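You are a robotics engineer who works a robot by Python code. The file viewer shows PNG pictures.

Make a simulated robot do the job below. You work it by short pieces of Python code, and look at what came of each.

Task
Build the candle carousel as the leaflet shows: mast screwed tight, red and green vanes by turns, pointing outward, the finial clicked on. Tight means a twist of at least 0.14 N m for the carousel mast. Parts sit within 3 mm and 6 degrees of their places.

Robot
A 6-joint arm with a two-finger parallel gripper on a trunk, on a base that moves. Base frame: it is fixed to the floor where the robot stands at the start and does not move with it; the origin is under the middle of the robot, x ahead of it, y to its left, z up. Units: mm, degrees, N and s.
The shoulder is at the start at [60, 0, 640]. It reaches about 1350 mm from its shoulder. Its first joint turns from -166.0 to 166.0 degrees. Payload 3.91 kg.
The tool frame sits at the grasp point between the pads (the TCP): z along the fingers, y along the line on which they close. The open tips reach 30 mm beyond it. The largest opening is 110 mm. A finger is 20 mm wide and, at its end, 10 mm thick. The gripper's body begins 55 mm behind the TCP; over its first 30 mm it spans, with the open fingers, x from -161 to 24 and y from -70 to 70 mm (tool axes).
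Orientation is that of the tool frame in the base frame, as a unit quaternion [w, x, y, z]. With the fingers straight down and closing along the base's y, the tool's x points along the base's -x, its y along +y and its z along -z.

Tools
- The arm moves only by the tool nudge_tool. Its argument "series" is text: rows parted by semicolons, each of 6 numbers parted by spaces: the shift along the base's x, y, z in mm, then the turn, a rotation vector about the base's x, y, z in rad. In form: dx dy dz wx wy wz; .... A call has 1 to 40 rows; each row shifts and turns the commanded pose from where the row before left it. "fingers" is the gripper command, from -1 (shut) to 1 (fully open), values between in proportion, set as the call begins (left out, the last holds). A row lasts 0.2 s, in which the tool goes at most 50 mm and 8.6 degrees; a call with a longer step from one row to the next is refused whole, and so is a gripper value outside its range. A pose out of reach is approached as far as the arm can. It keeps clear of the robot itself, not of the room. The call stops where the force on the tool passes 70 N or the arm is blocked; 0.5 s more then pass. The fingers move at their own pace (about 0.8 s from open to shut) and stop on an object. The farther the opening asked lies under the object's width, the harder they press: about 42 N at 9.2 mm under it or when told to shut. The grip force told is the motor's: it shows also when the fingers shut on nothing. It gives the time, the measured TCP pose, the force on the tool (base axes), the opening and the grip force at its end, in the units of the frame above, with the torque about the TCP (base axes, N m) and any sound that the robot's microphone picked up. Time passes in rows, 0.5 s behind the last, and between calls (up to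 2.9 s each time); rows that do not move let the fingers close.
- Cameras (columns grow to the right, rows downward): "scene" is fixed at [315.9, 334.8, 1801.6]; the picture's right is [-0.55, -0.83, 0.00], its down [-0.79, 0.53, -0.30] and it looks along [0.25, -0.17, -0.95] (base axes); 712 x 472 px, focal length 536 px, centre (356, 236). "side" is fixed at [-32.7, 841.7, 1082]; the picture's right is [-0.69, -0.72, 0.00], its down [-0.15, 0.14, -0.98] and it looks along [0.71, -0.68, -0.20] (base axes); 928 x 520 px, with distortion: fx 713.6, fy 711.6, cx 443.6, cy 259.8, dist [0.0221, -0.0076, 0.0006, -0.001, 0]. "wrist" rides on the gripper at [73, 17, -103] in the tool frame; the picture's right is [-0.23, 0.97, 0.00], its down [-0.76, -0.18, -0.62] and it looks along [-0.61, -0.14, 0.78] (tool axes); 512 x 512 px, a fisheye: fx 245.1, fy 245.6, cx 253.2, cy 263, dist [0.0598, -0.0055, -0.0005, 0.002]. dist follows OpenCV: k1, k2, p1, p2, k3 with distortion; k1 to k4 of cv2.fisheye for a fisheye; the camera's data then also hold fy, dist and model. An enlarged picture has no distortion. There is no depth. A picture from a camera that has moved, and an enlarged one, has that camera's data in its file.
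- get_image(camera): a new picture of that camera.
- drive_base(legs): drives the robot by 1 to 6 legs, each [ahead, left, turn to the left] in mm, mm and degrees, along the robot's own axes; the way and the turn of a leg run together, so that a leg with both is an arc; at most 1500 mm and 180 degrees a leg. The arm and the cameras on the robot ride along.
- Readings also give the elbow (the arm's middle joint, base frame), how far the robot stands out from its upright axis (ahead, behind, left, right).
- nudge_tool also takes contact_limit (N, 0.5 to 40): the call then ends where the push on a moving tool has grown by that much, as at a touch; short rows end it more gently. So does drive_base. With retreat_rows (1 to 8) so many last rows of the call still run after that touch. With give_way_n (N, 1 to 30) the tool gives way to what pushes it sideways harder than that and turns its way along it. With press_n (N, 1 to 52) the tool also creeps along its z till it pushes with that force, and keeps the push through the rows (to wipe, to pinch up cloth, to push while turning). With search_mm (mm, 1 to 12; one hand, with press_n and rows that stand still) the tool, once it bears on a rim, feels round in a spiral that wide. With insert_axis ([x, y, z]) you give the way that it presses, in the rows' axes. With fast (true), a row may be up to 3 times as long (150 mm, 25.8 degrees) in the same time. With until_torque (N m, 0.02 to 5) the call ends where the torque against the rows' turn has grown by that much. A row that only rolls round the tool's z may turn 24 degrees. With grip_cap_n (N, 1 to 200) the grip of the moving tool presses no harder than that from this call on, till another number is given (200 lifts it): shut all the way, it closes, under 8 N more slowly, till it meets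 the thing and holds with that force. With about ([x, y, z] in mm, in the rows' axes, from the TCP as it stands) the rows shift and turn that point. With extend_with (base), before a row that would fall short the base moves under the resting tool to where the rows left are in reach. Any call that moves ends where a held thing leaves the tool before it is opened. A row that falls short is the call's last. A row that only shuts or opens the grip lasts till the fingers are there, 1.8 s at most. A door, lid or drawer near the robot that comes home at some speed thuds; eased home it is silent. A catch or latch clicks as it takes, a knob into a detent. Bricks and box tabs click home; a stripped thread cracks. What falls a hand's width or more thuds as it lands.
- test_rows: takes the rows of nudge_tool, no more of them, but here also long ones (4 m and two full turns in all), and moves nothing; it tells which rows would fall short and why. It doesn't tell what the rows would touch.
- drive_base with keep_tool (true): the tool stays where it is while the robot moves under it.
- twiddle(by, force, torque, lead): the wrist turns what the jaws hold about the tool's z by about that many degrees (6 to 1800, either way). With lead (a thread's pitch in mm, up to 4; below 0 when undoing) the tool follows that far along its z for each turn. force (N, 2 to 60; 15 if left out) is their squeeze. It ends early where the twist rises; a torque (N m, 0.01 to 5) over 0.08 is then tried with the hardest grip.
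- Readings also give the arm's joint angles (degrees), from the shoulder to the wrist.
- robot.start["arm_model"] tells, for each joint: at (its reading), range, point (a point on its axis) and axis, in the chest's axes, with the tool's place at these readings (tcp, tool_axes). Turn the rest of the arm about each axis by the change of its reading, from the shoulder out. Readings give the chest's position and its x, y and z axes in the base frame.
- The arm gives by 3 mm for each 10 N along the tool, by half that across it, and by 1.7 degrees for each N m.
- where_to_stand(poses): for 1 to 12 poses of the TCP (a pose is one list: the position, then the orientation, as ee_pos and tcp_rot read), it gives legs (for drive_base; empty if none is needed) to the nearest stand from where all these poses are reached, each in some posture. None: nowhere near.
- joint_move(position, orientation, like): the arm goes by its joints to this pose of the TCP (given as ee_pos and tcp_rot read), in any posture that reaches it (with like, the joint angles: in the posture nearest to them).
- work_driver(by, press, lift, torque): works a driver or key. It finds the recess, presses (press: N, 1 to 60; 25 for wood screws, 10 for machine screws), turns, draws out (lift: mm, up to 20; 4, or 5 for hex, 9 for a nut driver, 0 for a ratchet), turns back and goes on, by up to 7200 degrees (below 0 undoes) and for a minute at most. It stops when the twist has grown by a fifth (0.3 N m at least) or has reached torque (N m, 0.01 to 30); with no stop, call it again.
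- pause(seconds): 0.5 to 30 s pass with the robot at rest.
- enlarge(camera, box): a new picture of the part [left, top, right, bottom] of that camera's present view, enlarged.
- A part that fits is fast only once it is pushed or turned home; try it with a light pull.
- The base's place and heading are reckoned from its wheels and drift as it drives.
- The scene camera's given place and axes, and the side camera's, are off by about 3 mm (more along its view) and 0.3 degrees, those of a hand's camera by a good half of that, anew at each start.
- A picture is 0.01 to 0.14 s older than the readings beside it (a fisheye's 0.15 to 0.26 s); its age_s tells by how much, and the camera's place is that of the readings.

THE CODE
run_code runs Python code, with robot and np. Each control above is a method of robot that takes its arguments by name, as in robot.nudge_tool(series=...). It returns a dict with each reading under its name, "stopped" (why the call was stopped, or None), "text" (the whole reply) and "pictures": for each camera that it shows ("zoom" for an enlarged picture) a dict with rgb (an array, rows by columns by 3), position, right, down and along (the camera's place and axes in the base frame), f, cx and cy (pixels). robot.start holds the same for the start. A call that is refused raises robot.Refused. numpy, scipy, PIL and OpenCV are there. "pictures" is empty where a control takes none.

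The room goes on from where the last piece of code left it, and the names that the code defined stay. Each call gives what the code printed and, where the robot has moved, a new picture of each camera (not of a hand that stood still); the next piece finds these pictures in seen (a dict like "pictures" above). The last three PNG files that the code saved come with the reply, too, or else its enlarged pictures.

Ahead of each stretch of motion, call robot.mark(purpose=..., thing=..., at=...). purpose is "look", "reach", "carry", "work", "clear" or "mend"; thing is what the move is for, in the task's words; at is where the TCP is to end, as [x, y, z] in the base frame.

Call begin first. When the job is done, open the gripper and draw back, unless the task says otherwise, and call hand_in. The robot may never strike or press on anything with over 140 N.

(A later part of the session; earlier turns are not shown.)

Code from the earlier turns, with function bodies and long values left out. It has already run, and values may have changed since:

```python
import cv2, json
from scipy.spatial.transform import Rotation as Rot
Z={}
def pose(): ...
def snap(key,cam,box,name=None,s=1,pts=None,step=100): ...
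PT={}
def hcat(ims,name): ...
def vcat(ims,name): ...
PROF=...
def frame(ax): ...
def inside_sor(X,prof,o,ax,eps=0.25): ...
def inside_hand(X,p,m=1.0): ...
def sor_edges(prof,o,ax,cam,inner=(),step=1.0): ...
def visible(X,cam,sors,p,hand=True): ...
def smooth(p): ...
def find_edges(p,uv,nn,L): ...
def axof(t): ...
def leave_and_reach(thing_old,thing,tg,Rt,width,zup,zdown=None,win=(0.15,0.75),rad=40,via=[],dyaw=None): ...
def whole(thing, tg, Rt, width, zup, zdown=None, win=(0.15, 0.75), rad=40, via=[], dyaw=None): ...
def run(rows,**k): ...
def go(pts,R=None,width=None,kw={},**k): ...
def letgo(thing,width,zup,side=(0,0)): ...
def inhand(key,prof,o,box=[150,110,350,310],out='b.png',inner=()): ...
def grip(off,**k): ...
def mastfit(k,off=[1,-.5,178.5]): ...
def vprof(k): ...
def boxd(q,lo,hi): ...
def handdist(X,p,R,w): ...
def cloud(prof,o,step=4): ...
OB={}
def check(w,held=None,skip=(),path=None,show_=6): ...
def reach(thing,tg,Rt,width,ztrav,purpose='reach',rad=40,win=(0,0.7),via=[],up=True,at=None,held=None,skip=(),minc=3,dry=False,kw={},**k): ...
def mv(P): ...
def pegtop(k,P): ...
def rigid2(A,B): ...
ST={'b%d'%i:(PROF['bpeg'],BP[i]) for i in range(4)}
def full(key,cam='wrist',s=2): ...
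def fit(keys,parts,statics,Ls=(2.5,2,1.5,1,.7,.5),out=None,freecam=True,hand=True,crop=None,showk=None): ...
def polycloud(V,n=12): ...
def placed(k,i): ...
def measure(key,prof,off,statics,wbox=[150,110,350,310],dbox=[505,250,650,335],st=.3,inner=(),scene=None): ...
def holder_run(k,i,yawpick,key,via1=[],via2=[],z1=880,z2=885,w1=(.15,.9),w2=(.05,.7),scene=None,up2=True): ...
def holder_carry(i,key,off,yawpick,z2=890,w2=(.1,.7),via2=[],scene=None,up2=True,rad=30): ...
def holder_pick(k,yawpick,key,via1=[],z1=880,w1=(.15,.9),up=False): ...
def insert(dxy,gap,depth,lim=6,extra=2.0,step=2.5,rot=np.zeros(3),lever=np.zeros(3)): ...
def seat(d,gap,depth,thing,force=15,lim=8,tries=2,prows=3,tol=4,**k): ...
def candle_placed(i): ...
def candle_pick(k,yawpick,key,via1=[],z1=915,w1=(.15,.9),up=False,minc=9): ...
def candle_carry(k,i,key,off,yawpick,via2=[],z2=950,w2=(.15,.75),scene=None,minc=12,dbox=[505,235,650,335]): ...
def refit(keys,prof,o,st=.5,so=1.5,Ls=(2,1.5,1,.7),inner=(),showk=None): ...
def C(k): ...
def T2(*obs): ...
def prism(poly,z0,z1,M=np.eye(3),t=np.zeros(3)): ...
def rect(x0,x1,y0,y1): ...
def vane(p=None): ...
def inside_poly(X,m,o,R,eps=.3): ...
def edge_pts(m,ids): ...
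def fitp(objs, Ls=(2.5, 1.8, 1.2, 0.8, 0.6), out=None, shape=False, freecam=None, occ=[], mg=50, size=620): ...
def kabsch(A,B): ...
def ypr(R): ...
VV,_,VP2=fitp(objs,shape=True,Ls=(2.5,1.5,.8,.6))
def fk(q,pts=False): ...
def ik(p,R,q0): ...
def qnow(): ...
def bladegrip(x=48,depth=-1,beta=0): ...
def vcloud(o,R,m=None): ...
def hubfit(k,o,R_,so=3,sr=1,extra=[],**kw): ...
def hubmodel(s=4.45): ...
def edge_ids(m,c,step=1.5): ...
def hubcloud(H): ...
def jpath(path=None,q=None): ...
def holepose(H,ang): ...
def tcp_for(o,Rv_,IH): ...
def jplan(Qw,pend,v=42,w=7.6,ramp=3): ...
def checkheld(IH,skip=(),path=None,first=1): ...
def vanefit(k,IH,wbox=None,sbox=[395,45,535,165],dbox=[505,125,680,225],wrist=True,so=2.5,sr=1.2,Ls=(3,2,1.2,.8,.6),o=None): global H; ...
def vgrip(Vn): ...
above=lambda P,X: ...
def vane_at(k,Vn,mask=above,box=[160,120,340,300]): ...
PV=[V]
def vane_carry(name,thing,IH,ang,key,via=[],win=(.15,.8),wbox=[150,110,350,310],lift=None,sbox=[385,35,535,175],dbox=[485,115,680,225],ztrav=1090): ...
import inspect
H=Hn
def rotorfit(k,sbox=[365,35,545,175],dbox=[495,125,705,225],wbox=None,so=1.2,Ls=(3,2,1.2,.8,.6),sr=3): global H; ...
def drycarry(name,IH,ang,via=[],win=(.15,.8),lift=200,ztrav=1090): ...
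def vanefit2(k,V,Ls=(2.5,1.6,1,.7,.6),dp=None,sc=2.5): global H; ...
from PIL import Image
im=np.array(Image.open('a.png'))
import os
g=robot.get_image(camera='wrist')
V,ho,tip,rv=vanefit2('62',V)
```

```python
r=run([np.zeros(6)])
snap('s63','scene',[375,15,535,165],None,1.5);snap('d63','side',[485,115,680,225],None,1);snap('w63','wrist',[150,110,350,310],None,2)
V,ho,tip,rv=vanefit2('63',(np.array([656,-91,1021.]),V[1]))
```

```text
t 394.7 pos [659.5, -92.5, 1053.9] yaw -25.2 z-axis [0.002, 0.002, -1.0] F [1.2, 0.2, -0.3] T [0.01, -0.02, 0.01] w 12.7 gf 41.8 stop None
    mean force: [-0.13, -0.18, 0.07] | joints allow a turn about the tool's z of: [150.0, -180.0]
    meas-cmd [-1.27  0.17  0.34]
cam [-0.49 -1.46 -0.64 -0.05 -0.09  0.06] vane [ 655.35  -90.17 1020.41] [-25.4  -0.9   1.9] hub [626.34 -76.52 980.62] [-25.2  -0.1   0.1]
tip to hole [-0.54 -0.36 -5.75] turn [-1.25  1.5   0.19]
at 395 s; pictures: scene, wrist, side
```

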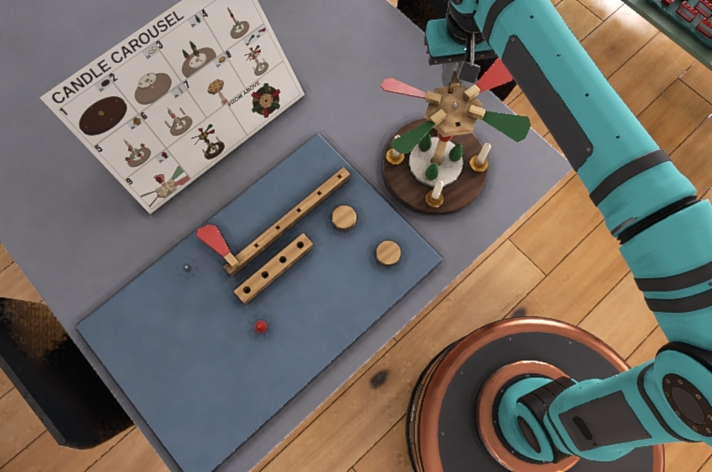

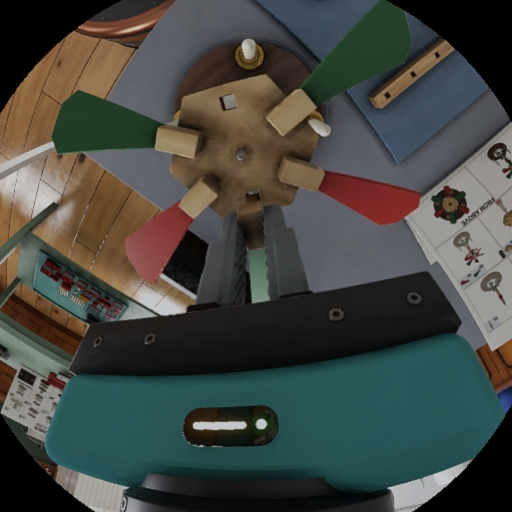

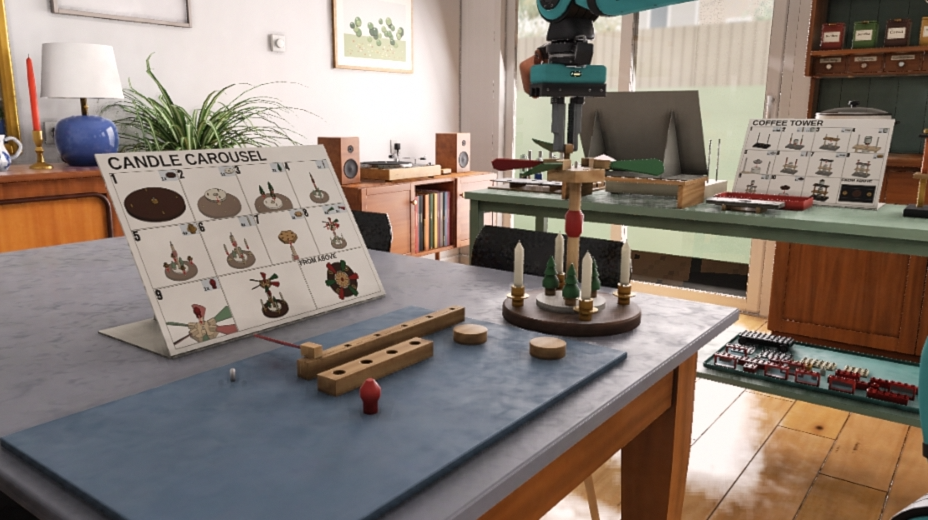

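```python
tcp,R=pose()
robot.mark(purpose='carry',thing='green vane',at=(tcp+[-.5,-.4,-21.8]).tolist())
ok=seat(ho-tip,5.75,16,'green vane',force=8,lim=6,prows=2,rot=rv*.8,lever=tip-tcp)
print(ok,pose()[0])
snap('dz','side',[530,140,620,190],'c.png',1);snap('wz','wrist',[195,160,305,270],'b.png',1.3)
```

```text
t 397.0 pos [661.0, -92.3, 1029.9] yaw -25.2 z-axis [-0.022, -0.016, -1.0] F [0.4, -0.5, 2.5] T [0.02, 0.01, -0.01] w 12.7 gf 42.2 stop None
    joints allow a turn about the tool's z of: [150.0, -190.0]
    meas-cmd [ 0.23 -0.22  0.09]
sank 24.0 of 21.75
t 397.6 pos [661.1, -92.5, 1029.6] yaw -25.2 z-axis [-0.022, -0.016, -1.0] F [2.1, -0.3, 7.9] T [0.05, 0.03, 0.01] w 12.7 gf 42.3 stop None
    mean force: [0.67, -1.08, 4.57] | joints allow a turn about the tool's z of: [150.0, -190.0]
sank 24.300000000000182
True [ 661.1  -92.5 1029.6]
at 398 s; pictures: scene, wrist, side, c.png, b.png
```

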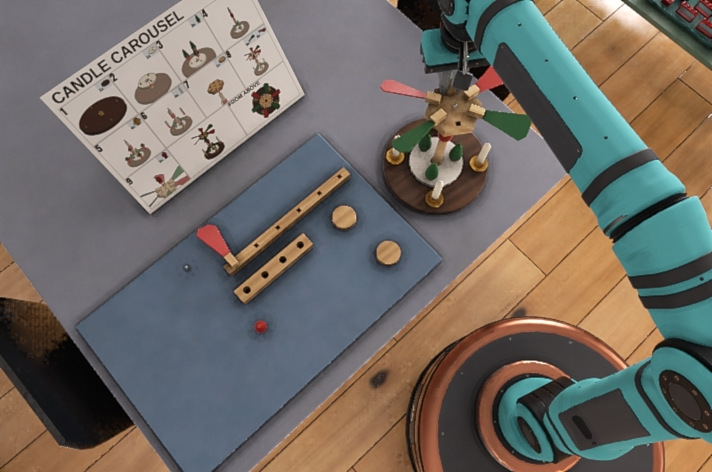

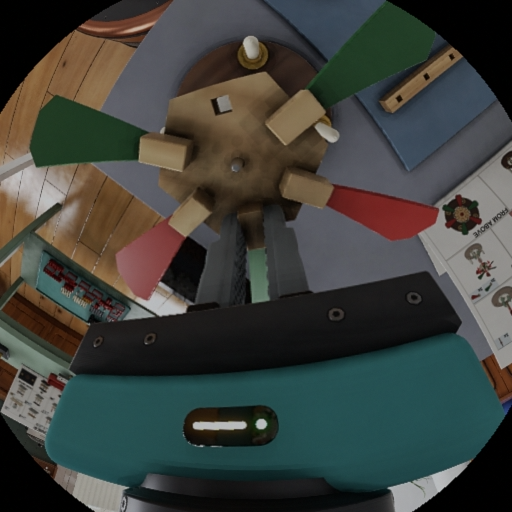

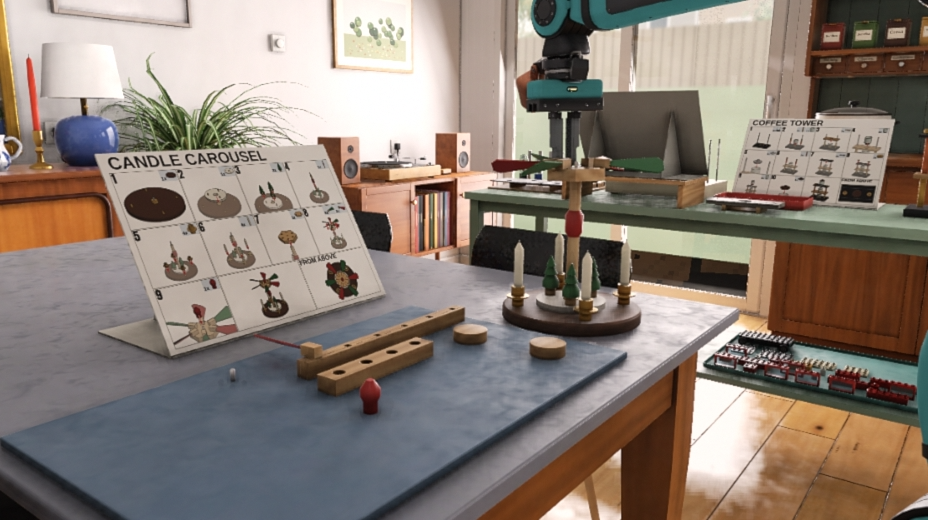

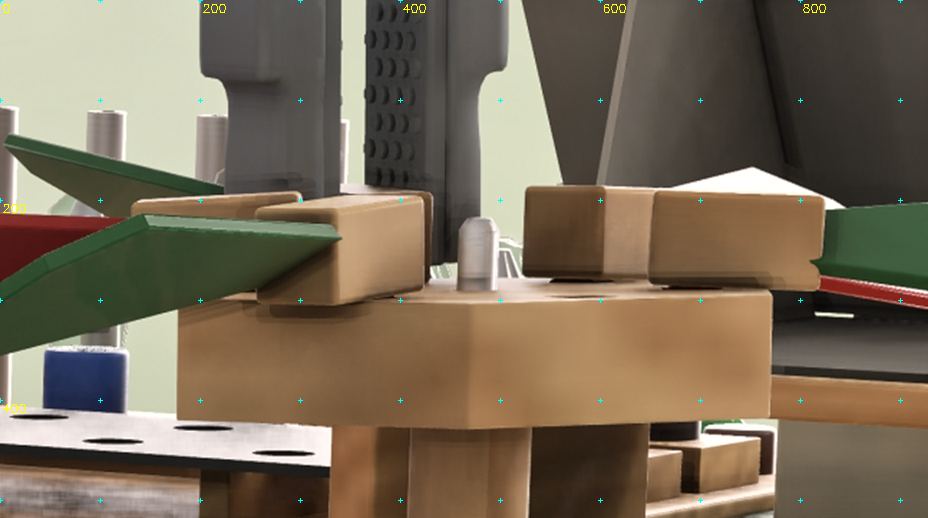

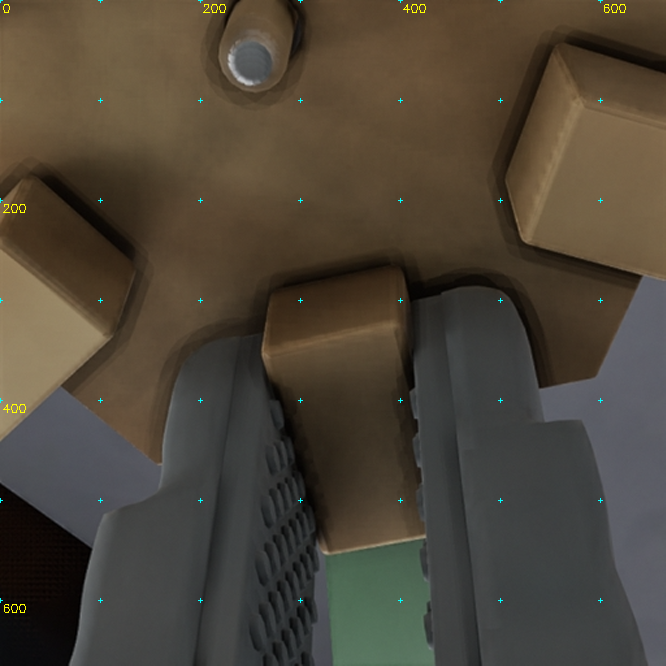

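```python
r=letgo('green vane',22,1080)
ho,hR=holepose(H,-25);Vn=(ho+[0,0,.7],Rot.from_euler('ZY',[ypr(hR)[0],2.8],degrees=True));PV.append(Vn);OB['P4']=vcloud(*Vn)
tg,Rt=vgrip(VV[2])
r=reach('red vane',tg+[-1,-2.5,1.5],Rt,34,1085,skip=('r0','rack','table','mat'),win=(0.05,.75),at=tg)
IH=vane_at('64',VV[2])
rotorfit('64',sbox=[365,25,545,175],dbox=[480,125,690,225])
for lift,win,zt in [(200,(.15,.8),1090),(260,(.1,.8),1100)]:
    print(lift,win,zt);rows=drycarry('r0',IH,154.8,lift=lift,win=win,ztrav=zt)
print(robot.test_rows(series=';'.join(' '.join('%.4f'%v for v in r_) for r_ in rows))['text'])
```

```text
t 399.2 pos [662.4, -91.4, 1081.0] yaw -25.3 z-axis [-0.024, -0.015, -1.0] F [0.4, 0.7, 0.2] T [0.0, 0.04, -0.01] w 21.9 gf 0.1 stop None
    joints allow a turn about the tool's z of: [150.0, -190.0]
    meas-cmd [1.3 1.1 1. ]
clearance: P3/finger 37@0, P4/finger 37@1, crack/finger 38@19, P1/finger 38@1, P2/finger 40@2, mast/finger 44@2 rows 20
t 404.5 pos [672.7, 384.8, 828.3] yaw 8.7 z-axis [-0.029, 0.01, -1.0] F [-0.2, -0.2, 0.7] T [0.01, -0.03, 0.02] w 34.0 gf 0.0 stop None
    joints allow a turn about the tool's z of: [150.0, -190.0]
    meas-cmd [-0.76  1.62  1.72]
[-0.29  0.91 -0.12  0.07  0.02  0.13] in tool [ 3.6  -0.33 35.31] [0.01 0.32 0.58]
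hub [626.07 -76.15 980.64] [-24.7  -0.2   0.2]
0 [600.43 -95.55 998.73] [-145.3    2.1    0.8] rel [0.05 1.03 0.24] [-0.6  1.9  0.8]
1 [ 629.39 -108.81  999.32] [-84.4   2.4   0.7] rel [0.79 0.37 0.74] [0.3 2.3 0.4]
2 [623.13 -44.3  999.6 ] [95.2  2.6 -0.1] rel [ 0.02 -0.1   0.91] [-0.1  2.7  0.1]
3 [652.25 -57.44 999.67] [35.1  2.6  0.3] rel [0.27 0.13 0.88] [-0.2  2.9  0.3]
4 [655.96 -90.17 999.06] [-24.9   2.4   0.5] rel [ 1.07 -0.18  0.32] [-0.2  2.6  0.3]
200 (0.15, 0.8) 1090
clearance: P2/finger 13@26, P0/finger 14@26, hub/finger 25@26, mast/finger 30@26, P3/finger 37@26, P1/finger 37@26 rows 27
held: hub 5@26, P2 15@26, P0 16@26, mast 26@26, P3 38@26, P1 39@26
260 (0.1, 0.8) 1100
clearance: P2/finger 13@26, P0/finger 14@26, hub/finger 25@26, mast/finger 30@26, P3/finger 37@26, P1/finger 37@26 rows 27
held: hub 5@26, P2 15@26, P0 16@26, mast 26@26, P3 38@26, P1 39@26
every row is in reach
at 404 s; pictures: scene, wrist, side, b.png, a.png
```

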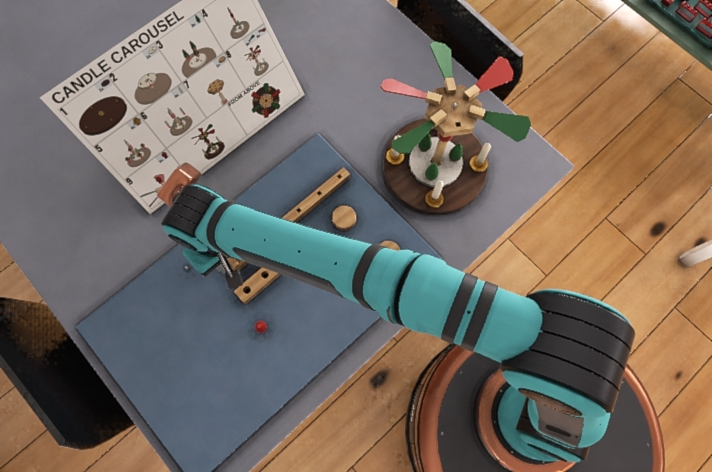

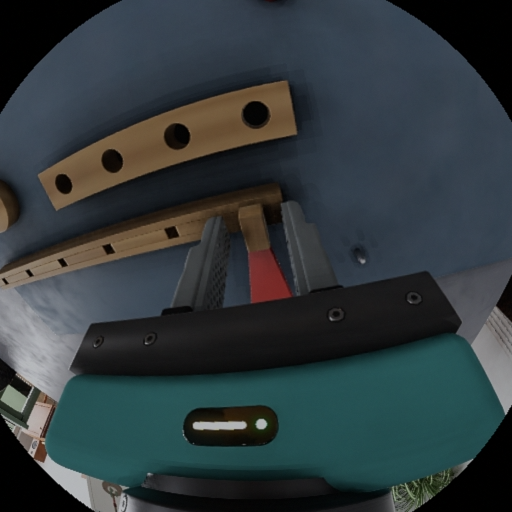

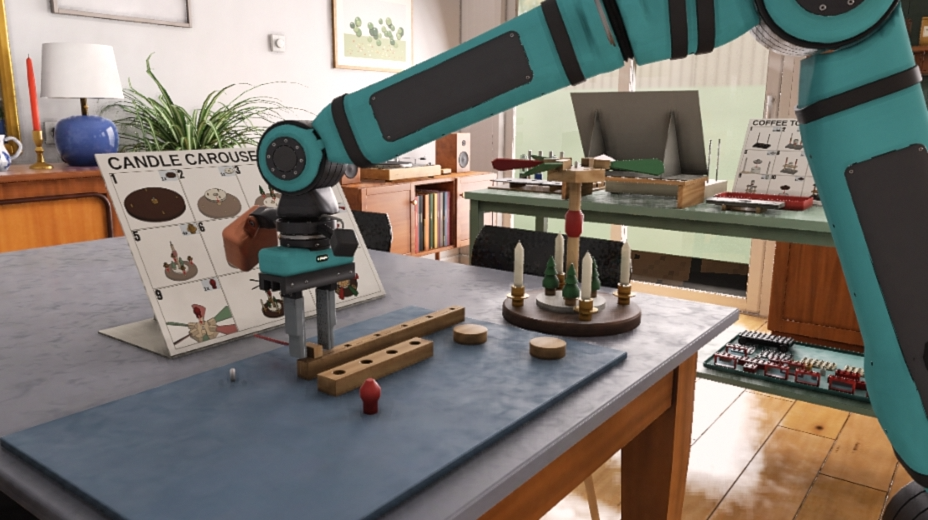

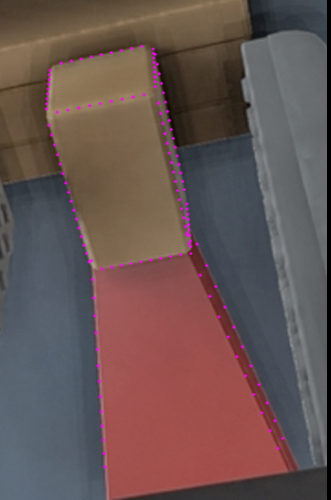

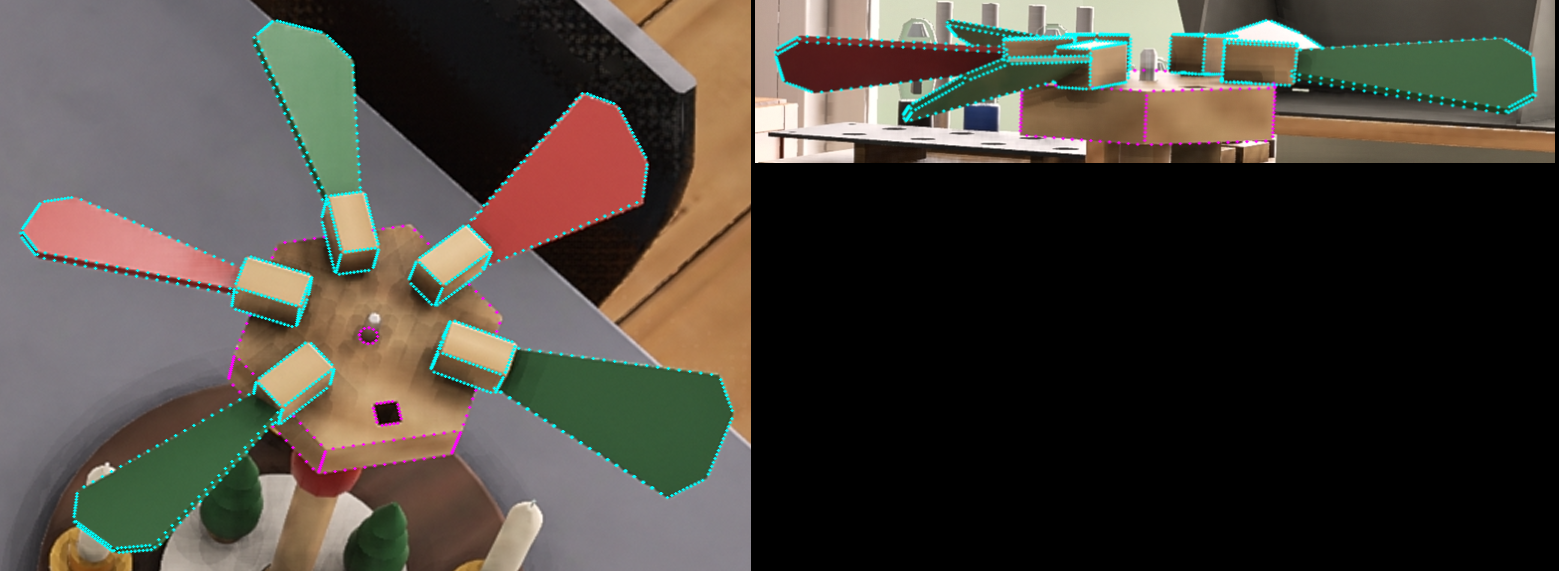

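```python
src=inspect.getsource(vane_carry).replace("r=run(rows)","r=run(list(rows)+[np.zeros(6)])");exec(src)
IH=(np.array([IH[0][0],IH[0][1],34.3]),IH[1])
IH,V,ho,tip,rv=vane_carry('r0','red vane',IH,155.2,'65',win=(.12,.85),lift=230,ztrav=1095,sbox=[385,45,535,195],dbox=[495,115,690,225])
V,ho,tip,rv=vanefit2('65',V,Ls=(1.6,1,.7,.6))
```

```text
t 405.0 pos [673.6, 382.9, 824.7] yaw 8.7 z-axis [-0.029, 0.01, -1.0] F [1.0, 0.7, -0.1] T [-0.02, 0.02, -0.01] w 34.0 gf 0.1 stop None
    joints allow a turn about the tool's z of: [150.0, -190.0]
    meas-cmd [-1.45 -0.91 -1.08]
t 405.8 pos [674.3, 383.9, 827.2] yaw 8.7 z-axis [-0.031, 0.008, -1.0] F [-0.2, 1.1, -0.1] T [0.03, 0.02, 0.02] w 12.6 gf 42.0 stop None
    mean force: [-0.11, 0.21, -0.35] | joints allow a turn about the tool's z of: [150.0, -190.0]
    meas-cmd [-0.17  0.46  1.42]
clearance: P2/finger 13@25, P0/finger 15@25, hub/finger 25@25, mast/finger 30@25, P3/finger 37@25, P1/finger 37@25 rows 26
held: hub 5@25, P2 15@25, P0 16@25, mast 26@25, P3 38@25, P1 39@25
t 411.6 pos [594.5, -61.4, 1054.9] yaw 154.6 z-axis [-0.007, -0.003, -1.0] F [-0.2, -0.9, 0.5] T [-0.02, 0.0, 0.01] w 12.6 gf 41.9 stop None
    joints allow a turn about the tool's z of: [330.0, -10.0]
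    meas-cmd [ 2.4  -0.8   1.52]
cam [-1.12  1.34  1.27 -0.06  0.08  0.06] vane [ 598.    -63.24 1018.8 ] [154.7  -1.2   0.9] hub [626.05 -76.12 980.63] [-24.9  -0.1   0.3]
tip to hole [-0.66  0.59 -4.24] turn [ 0.45 -1.69  0.46]
cam [-0.91  0.65  1.55  0.16 -0.02  0.06] vane [ 598.13  -63.67 1018.67] [154.6  -1.3   1. ] hub [626.04 -76.14 980.69] [-25.   -0.1   0.1]
tip to hole [-0.71  1.12 -4.06] turn [ 0.44 -1.78  0.37]
at 412 s; pictures: scene, wrist, side
```

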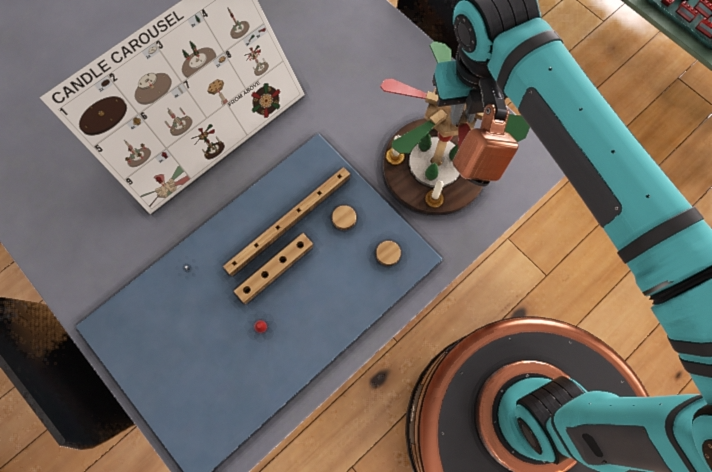

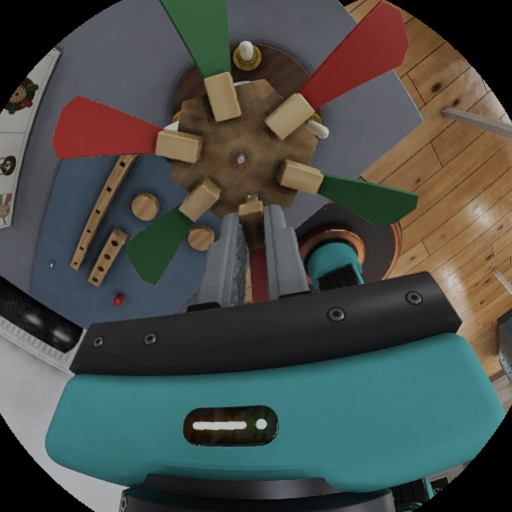

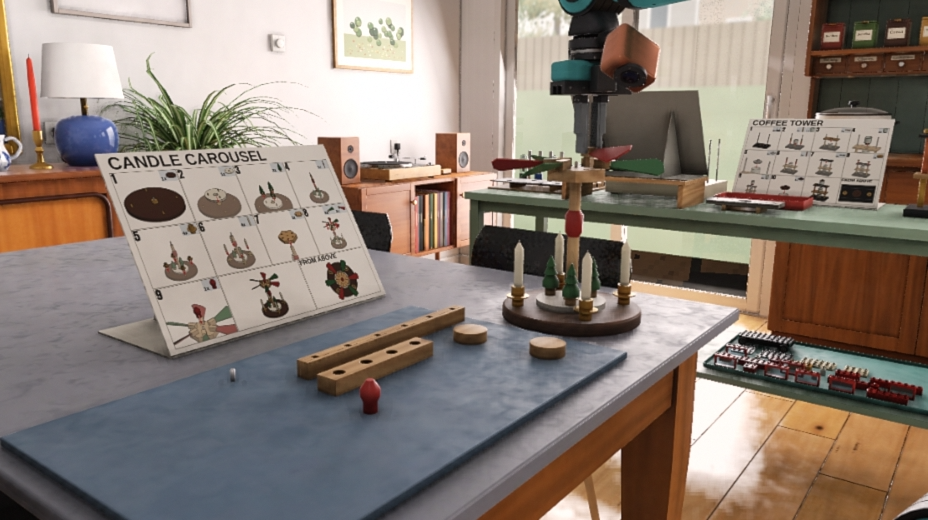

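View /workdir/runs/start0/a.png

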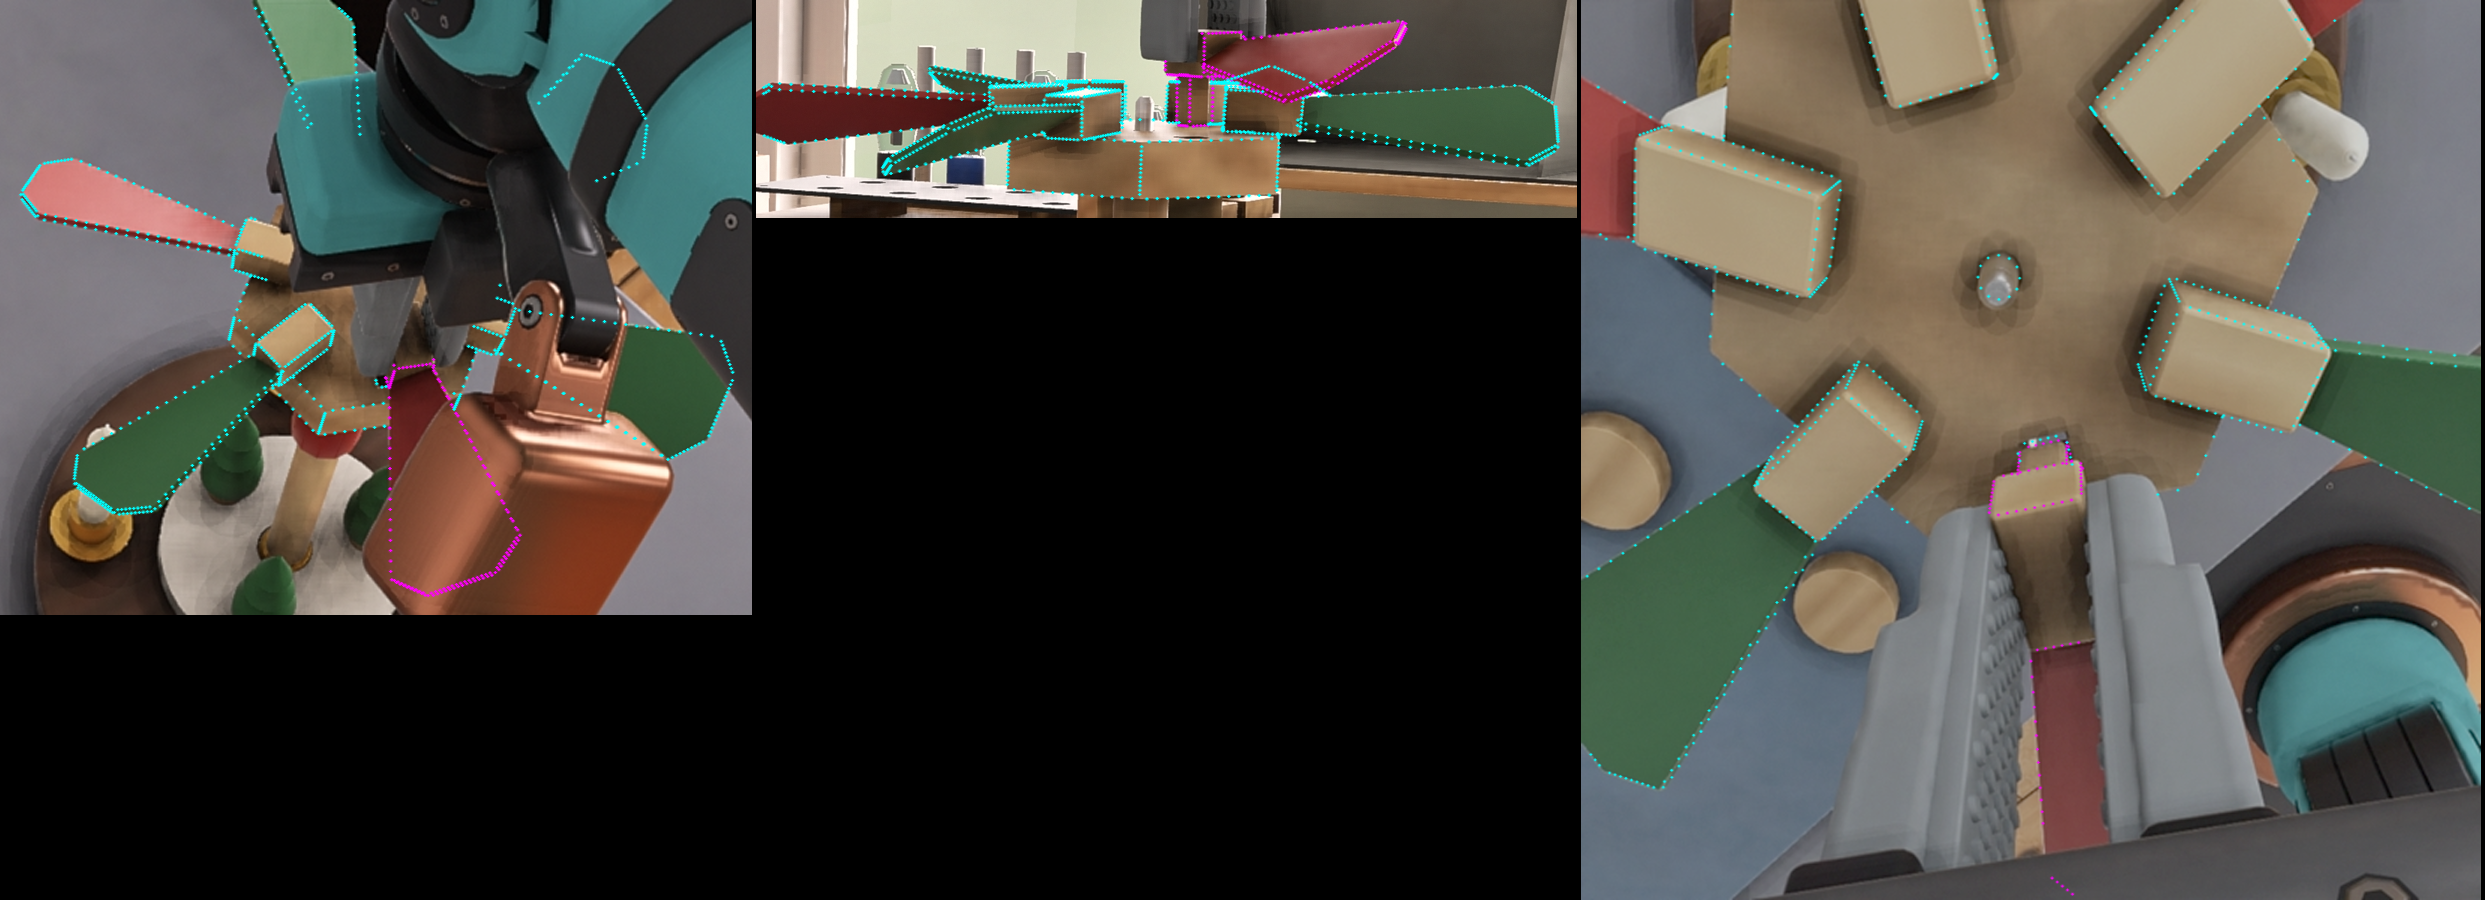

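```python
im=np.array(Image.open('a.png'));h,w=im.shape[:2];print(im.shape)
a=cv2.resize(im[400:560,1960:2120],None,fx=5,fy=5,interpolation=cv2.INTER_CUBIC);b=cv2.resize(im[20:180,1110:1270],None,fx=5,fy=5,interpolation=cv2.INTER_CUBIC)
Image.fromarray(np.hstack([a,b])).save('z1.png')
snap('wz','wrist',[232,180,272,220],'z2.png',1.5)
```

```text
(900, 2485, 3)
at 412 s; pictures: z1.png, z2.png
```

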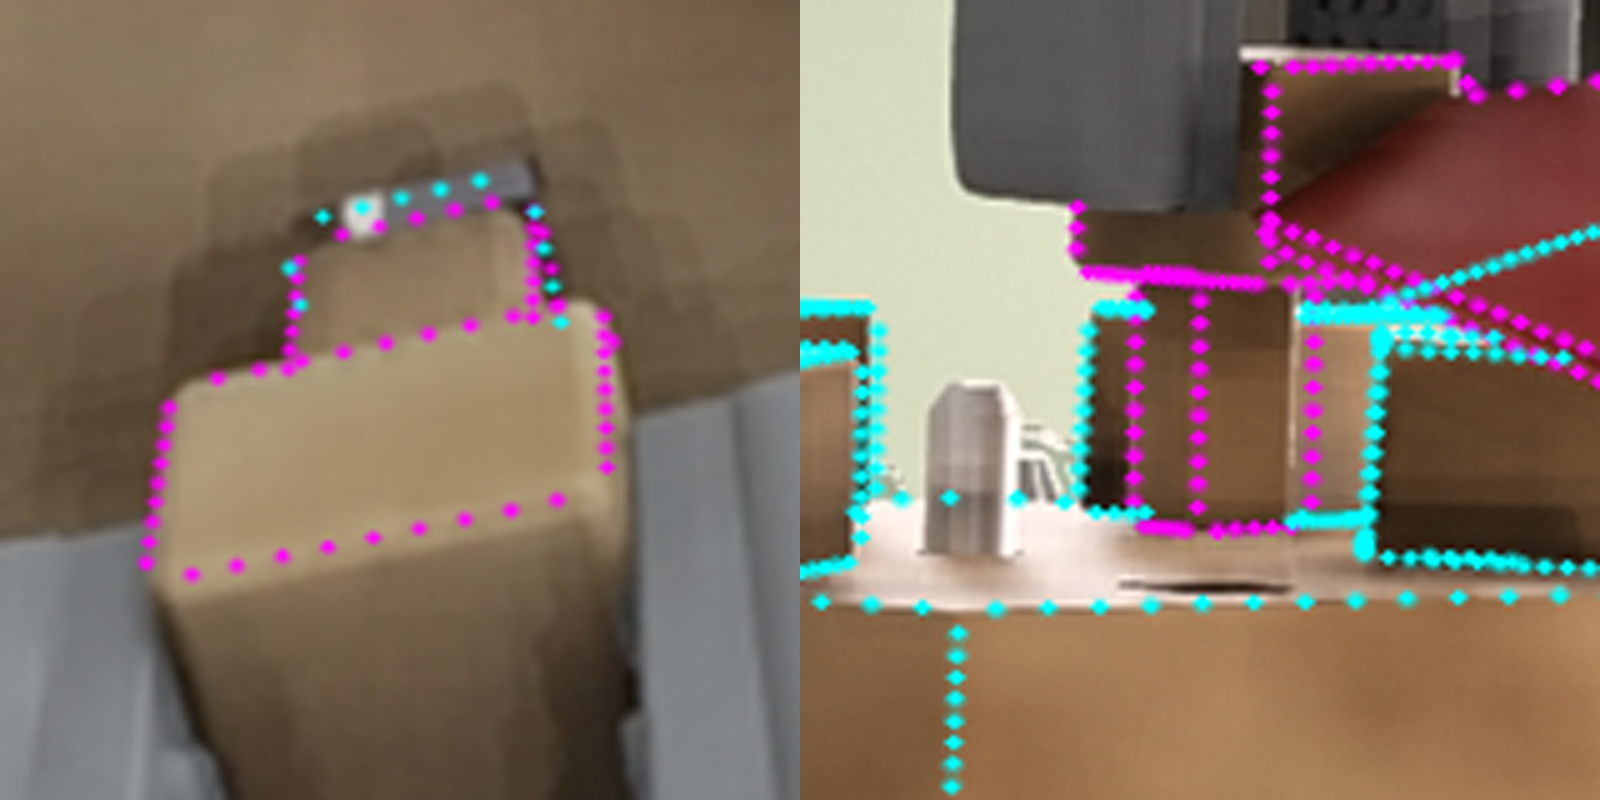

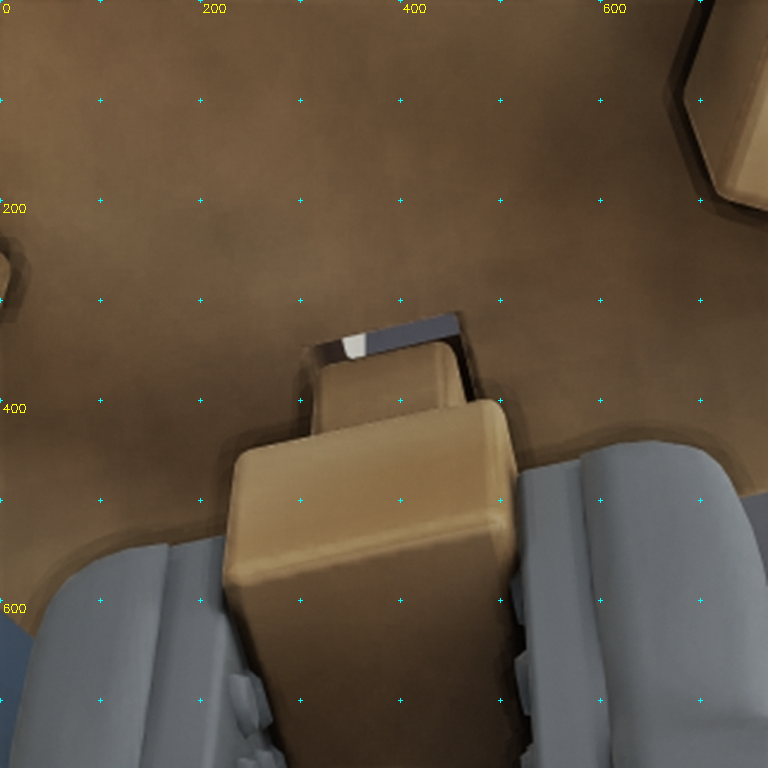

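```python
tcp,R=pose()
robot.mark(purpose='carry',thing='red vane',at=(tcp+[-.5,.75,-20]).tolist())
ok=seat([-.5,.75],4.1,16,'red vane',force=8,lim=6,prows=2,rot=rv*.7,lever=tip-tcp)
print(ok,pose()[0])
snap('dz','side',[540,140,630,190],'c.png',1);snap('wz','wrist',[195,160,305,270],'b.png',1.3)
```

```text
t 414.0 pos [591.3, -61.9, 1033.1] yaw 155.3 z-axis [0.019, 0.002, -1.0] F [-0.4, 0.7, 4.4] T [-0.02, -0.01, 0.04] w 12.6 gf 41.7 stop None
    joints allow a turn about the tool's z of: [330.0, -10.0]
    meas-cmd [-0.11 -1.44  1.66]
sank 21.800000000000182 of 20.1
t 414.7 pos [591.1, -61.9, 1032.7] yaw 155.3 z-axis [0.019, 0.002, -1.0] F [0.5, 1.1, 7.4] T [-0.03, -0.07, -0.02] w 12.6 gf 42.1 stop None
    mean force: [-0.32, 0.32, 6.22] | joints allow a turn about the tool's z of: [330.0, -10.0]
sank 22.200000000000045
True [ 591.1  -61.9 1032.7]
at 415 s; pictures: scene, wrist, side, c.png, b.png
```

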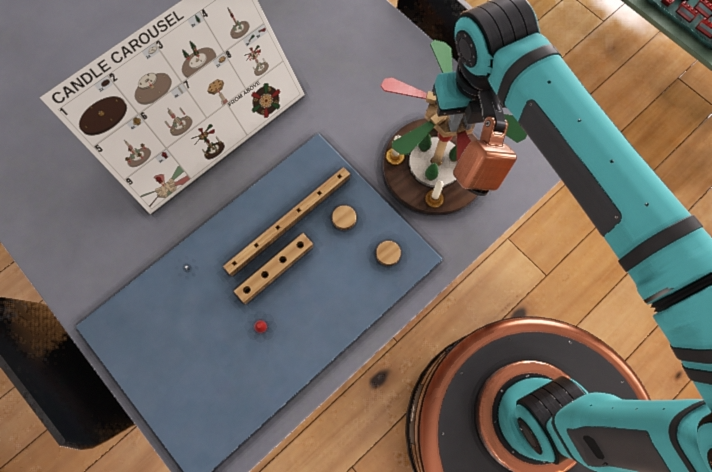

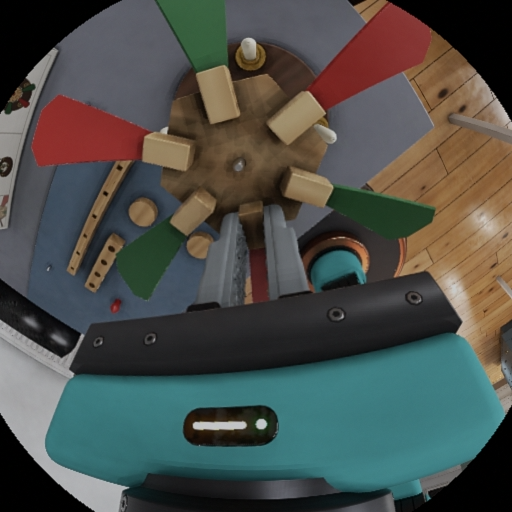

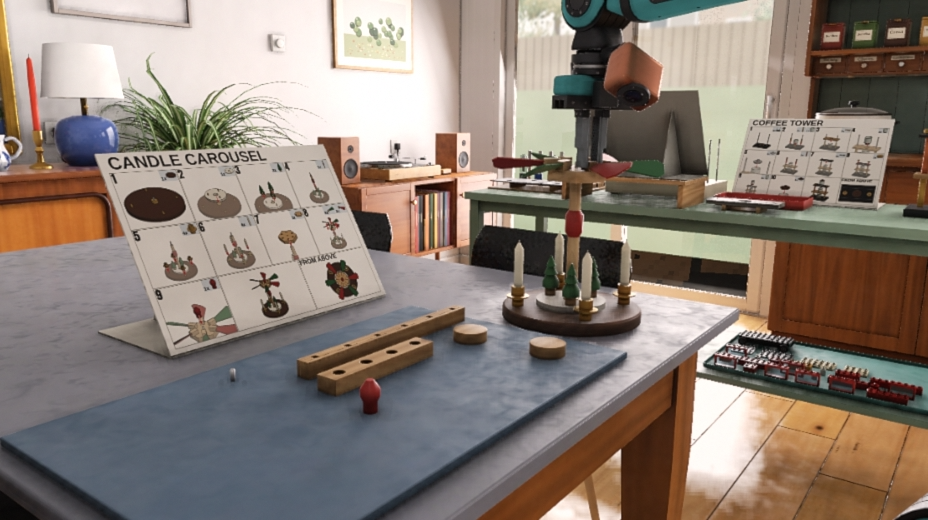

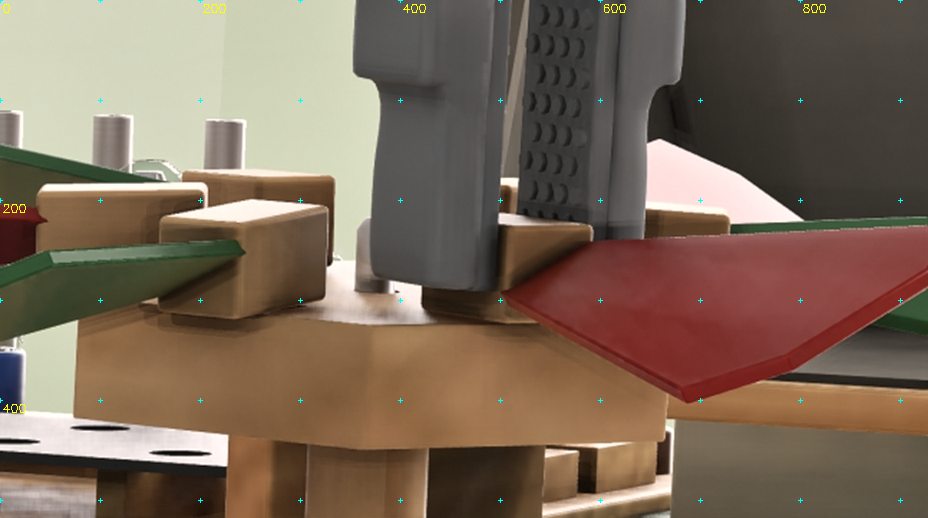

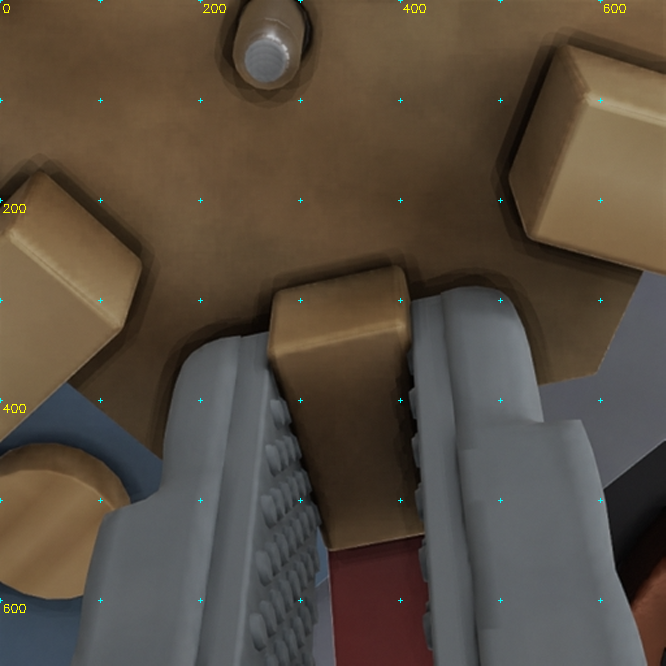

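```python
print(PROF['finial'],PT['fin'],ST.keys() if isinstance(ST,dict) else ST)
snap('df','side',[345,372,397,420],'a.png',1.5);snap('dl','side',[150,272,250,350],'b.png',1);snap('dp','side',[212,360,252,388],'c.png',1.5)
```

```text
[(7.6, 0), (7.6, 13), (10.8, 20), (10.8, 25.6), (4, 36)] [532.46 405.29 806.27] dict_keys(['b0', 'b1', 'b2', 'b3', 'g0', 'g1', 'g2', 'mast', 'c2', 'c1', 'c0', 'c3'])
at 415 s; pictures: a.png, b.png, c.png
```

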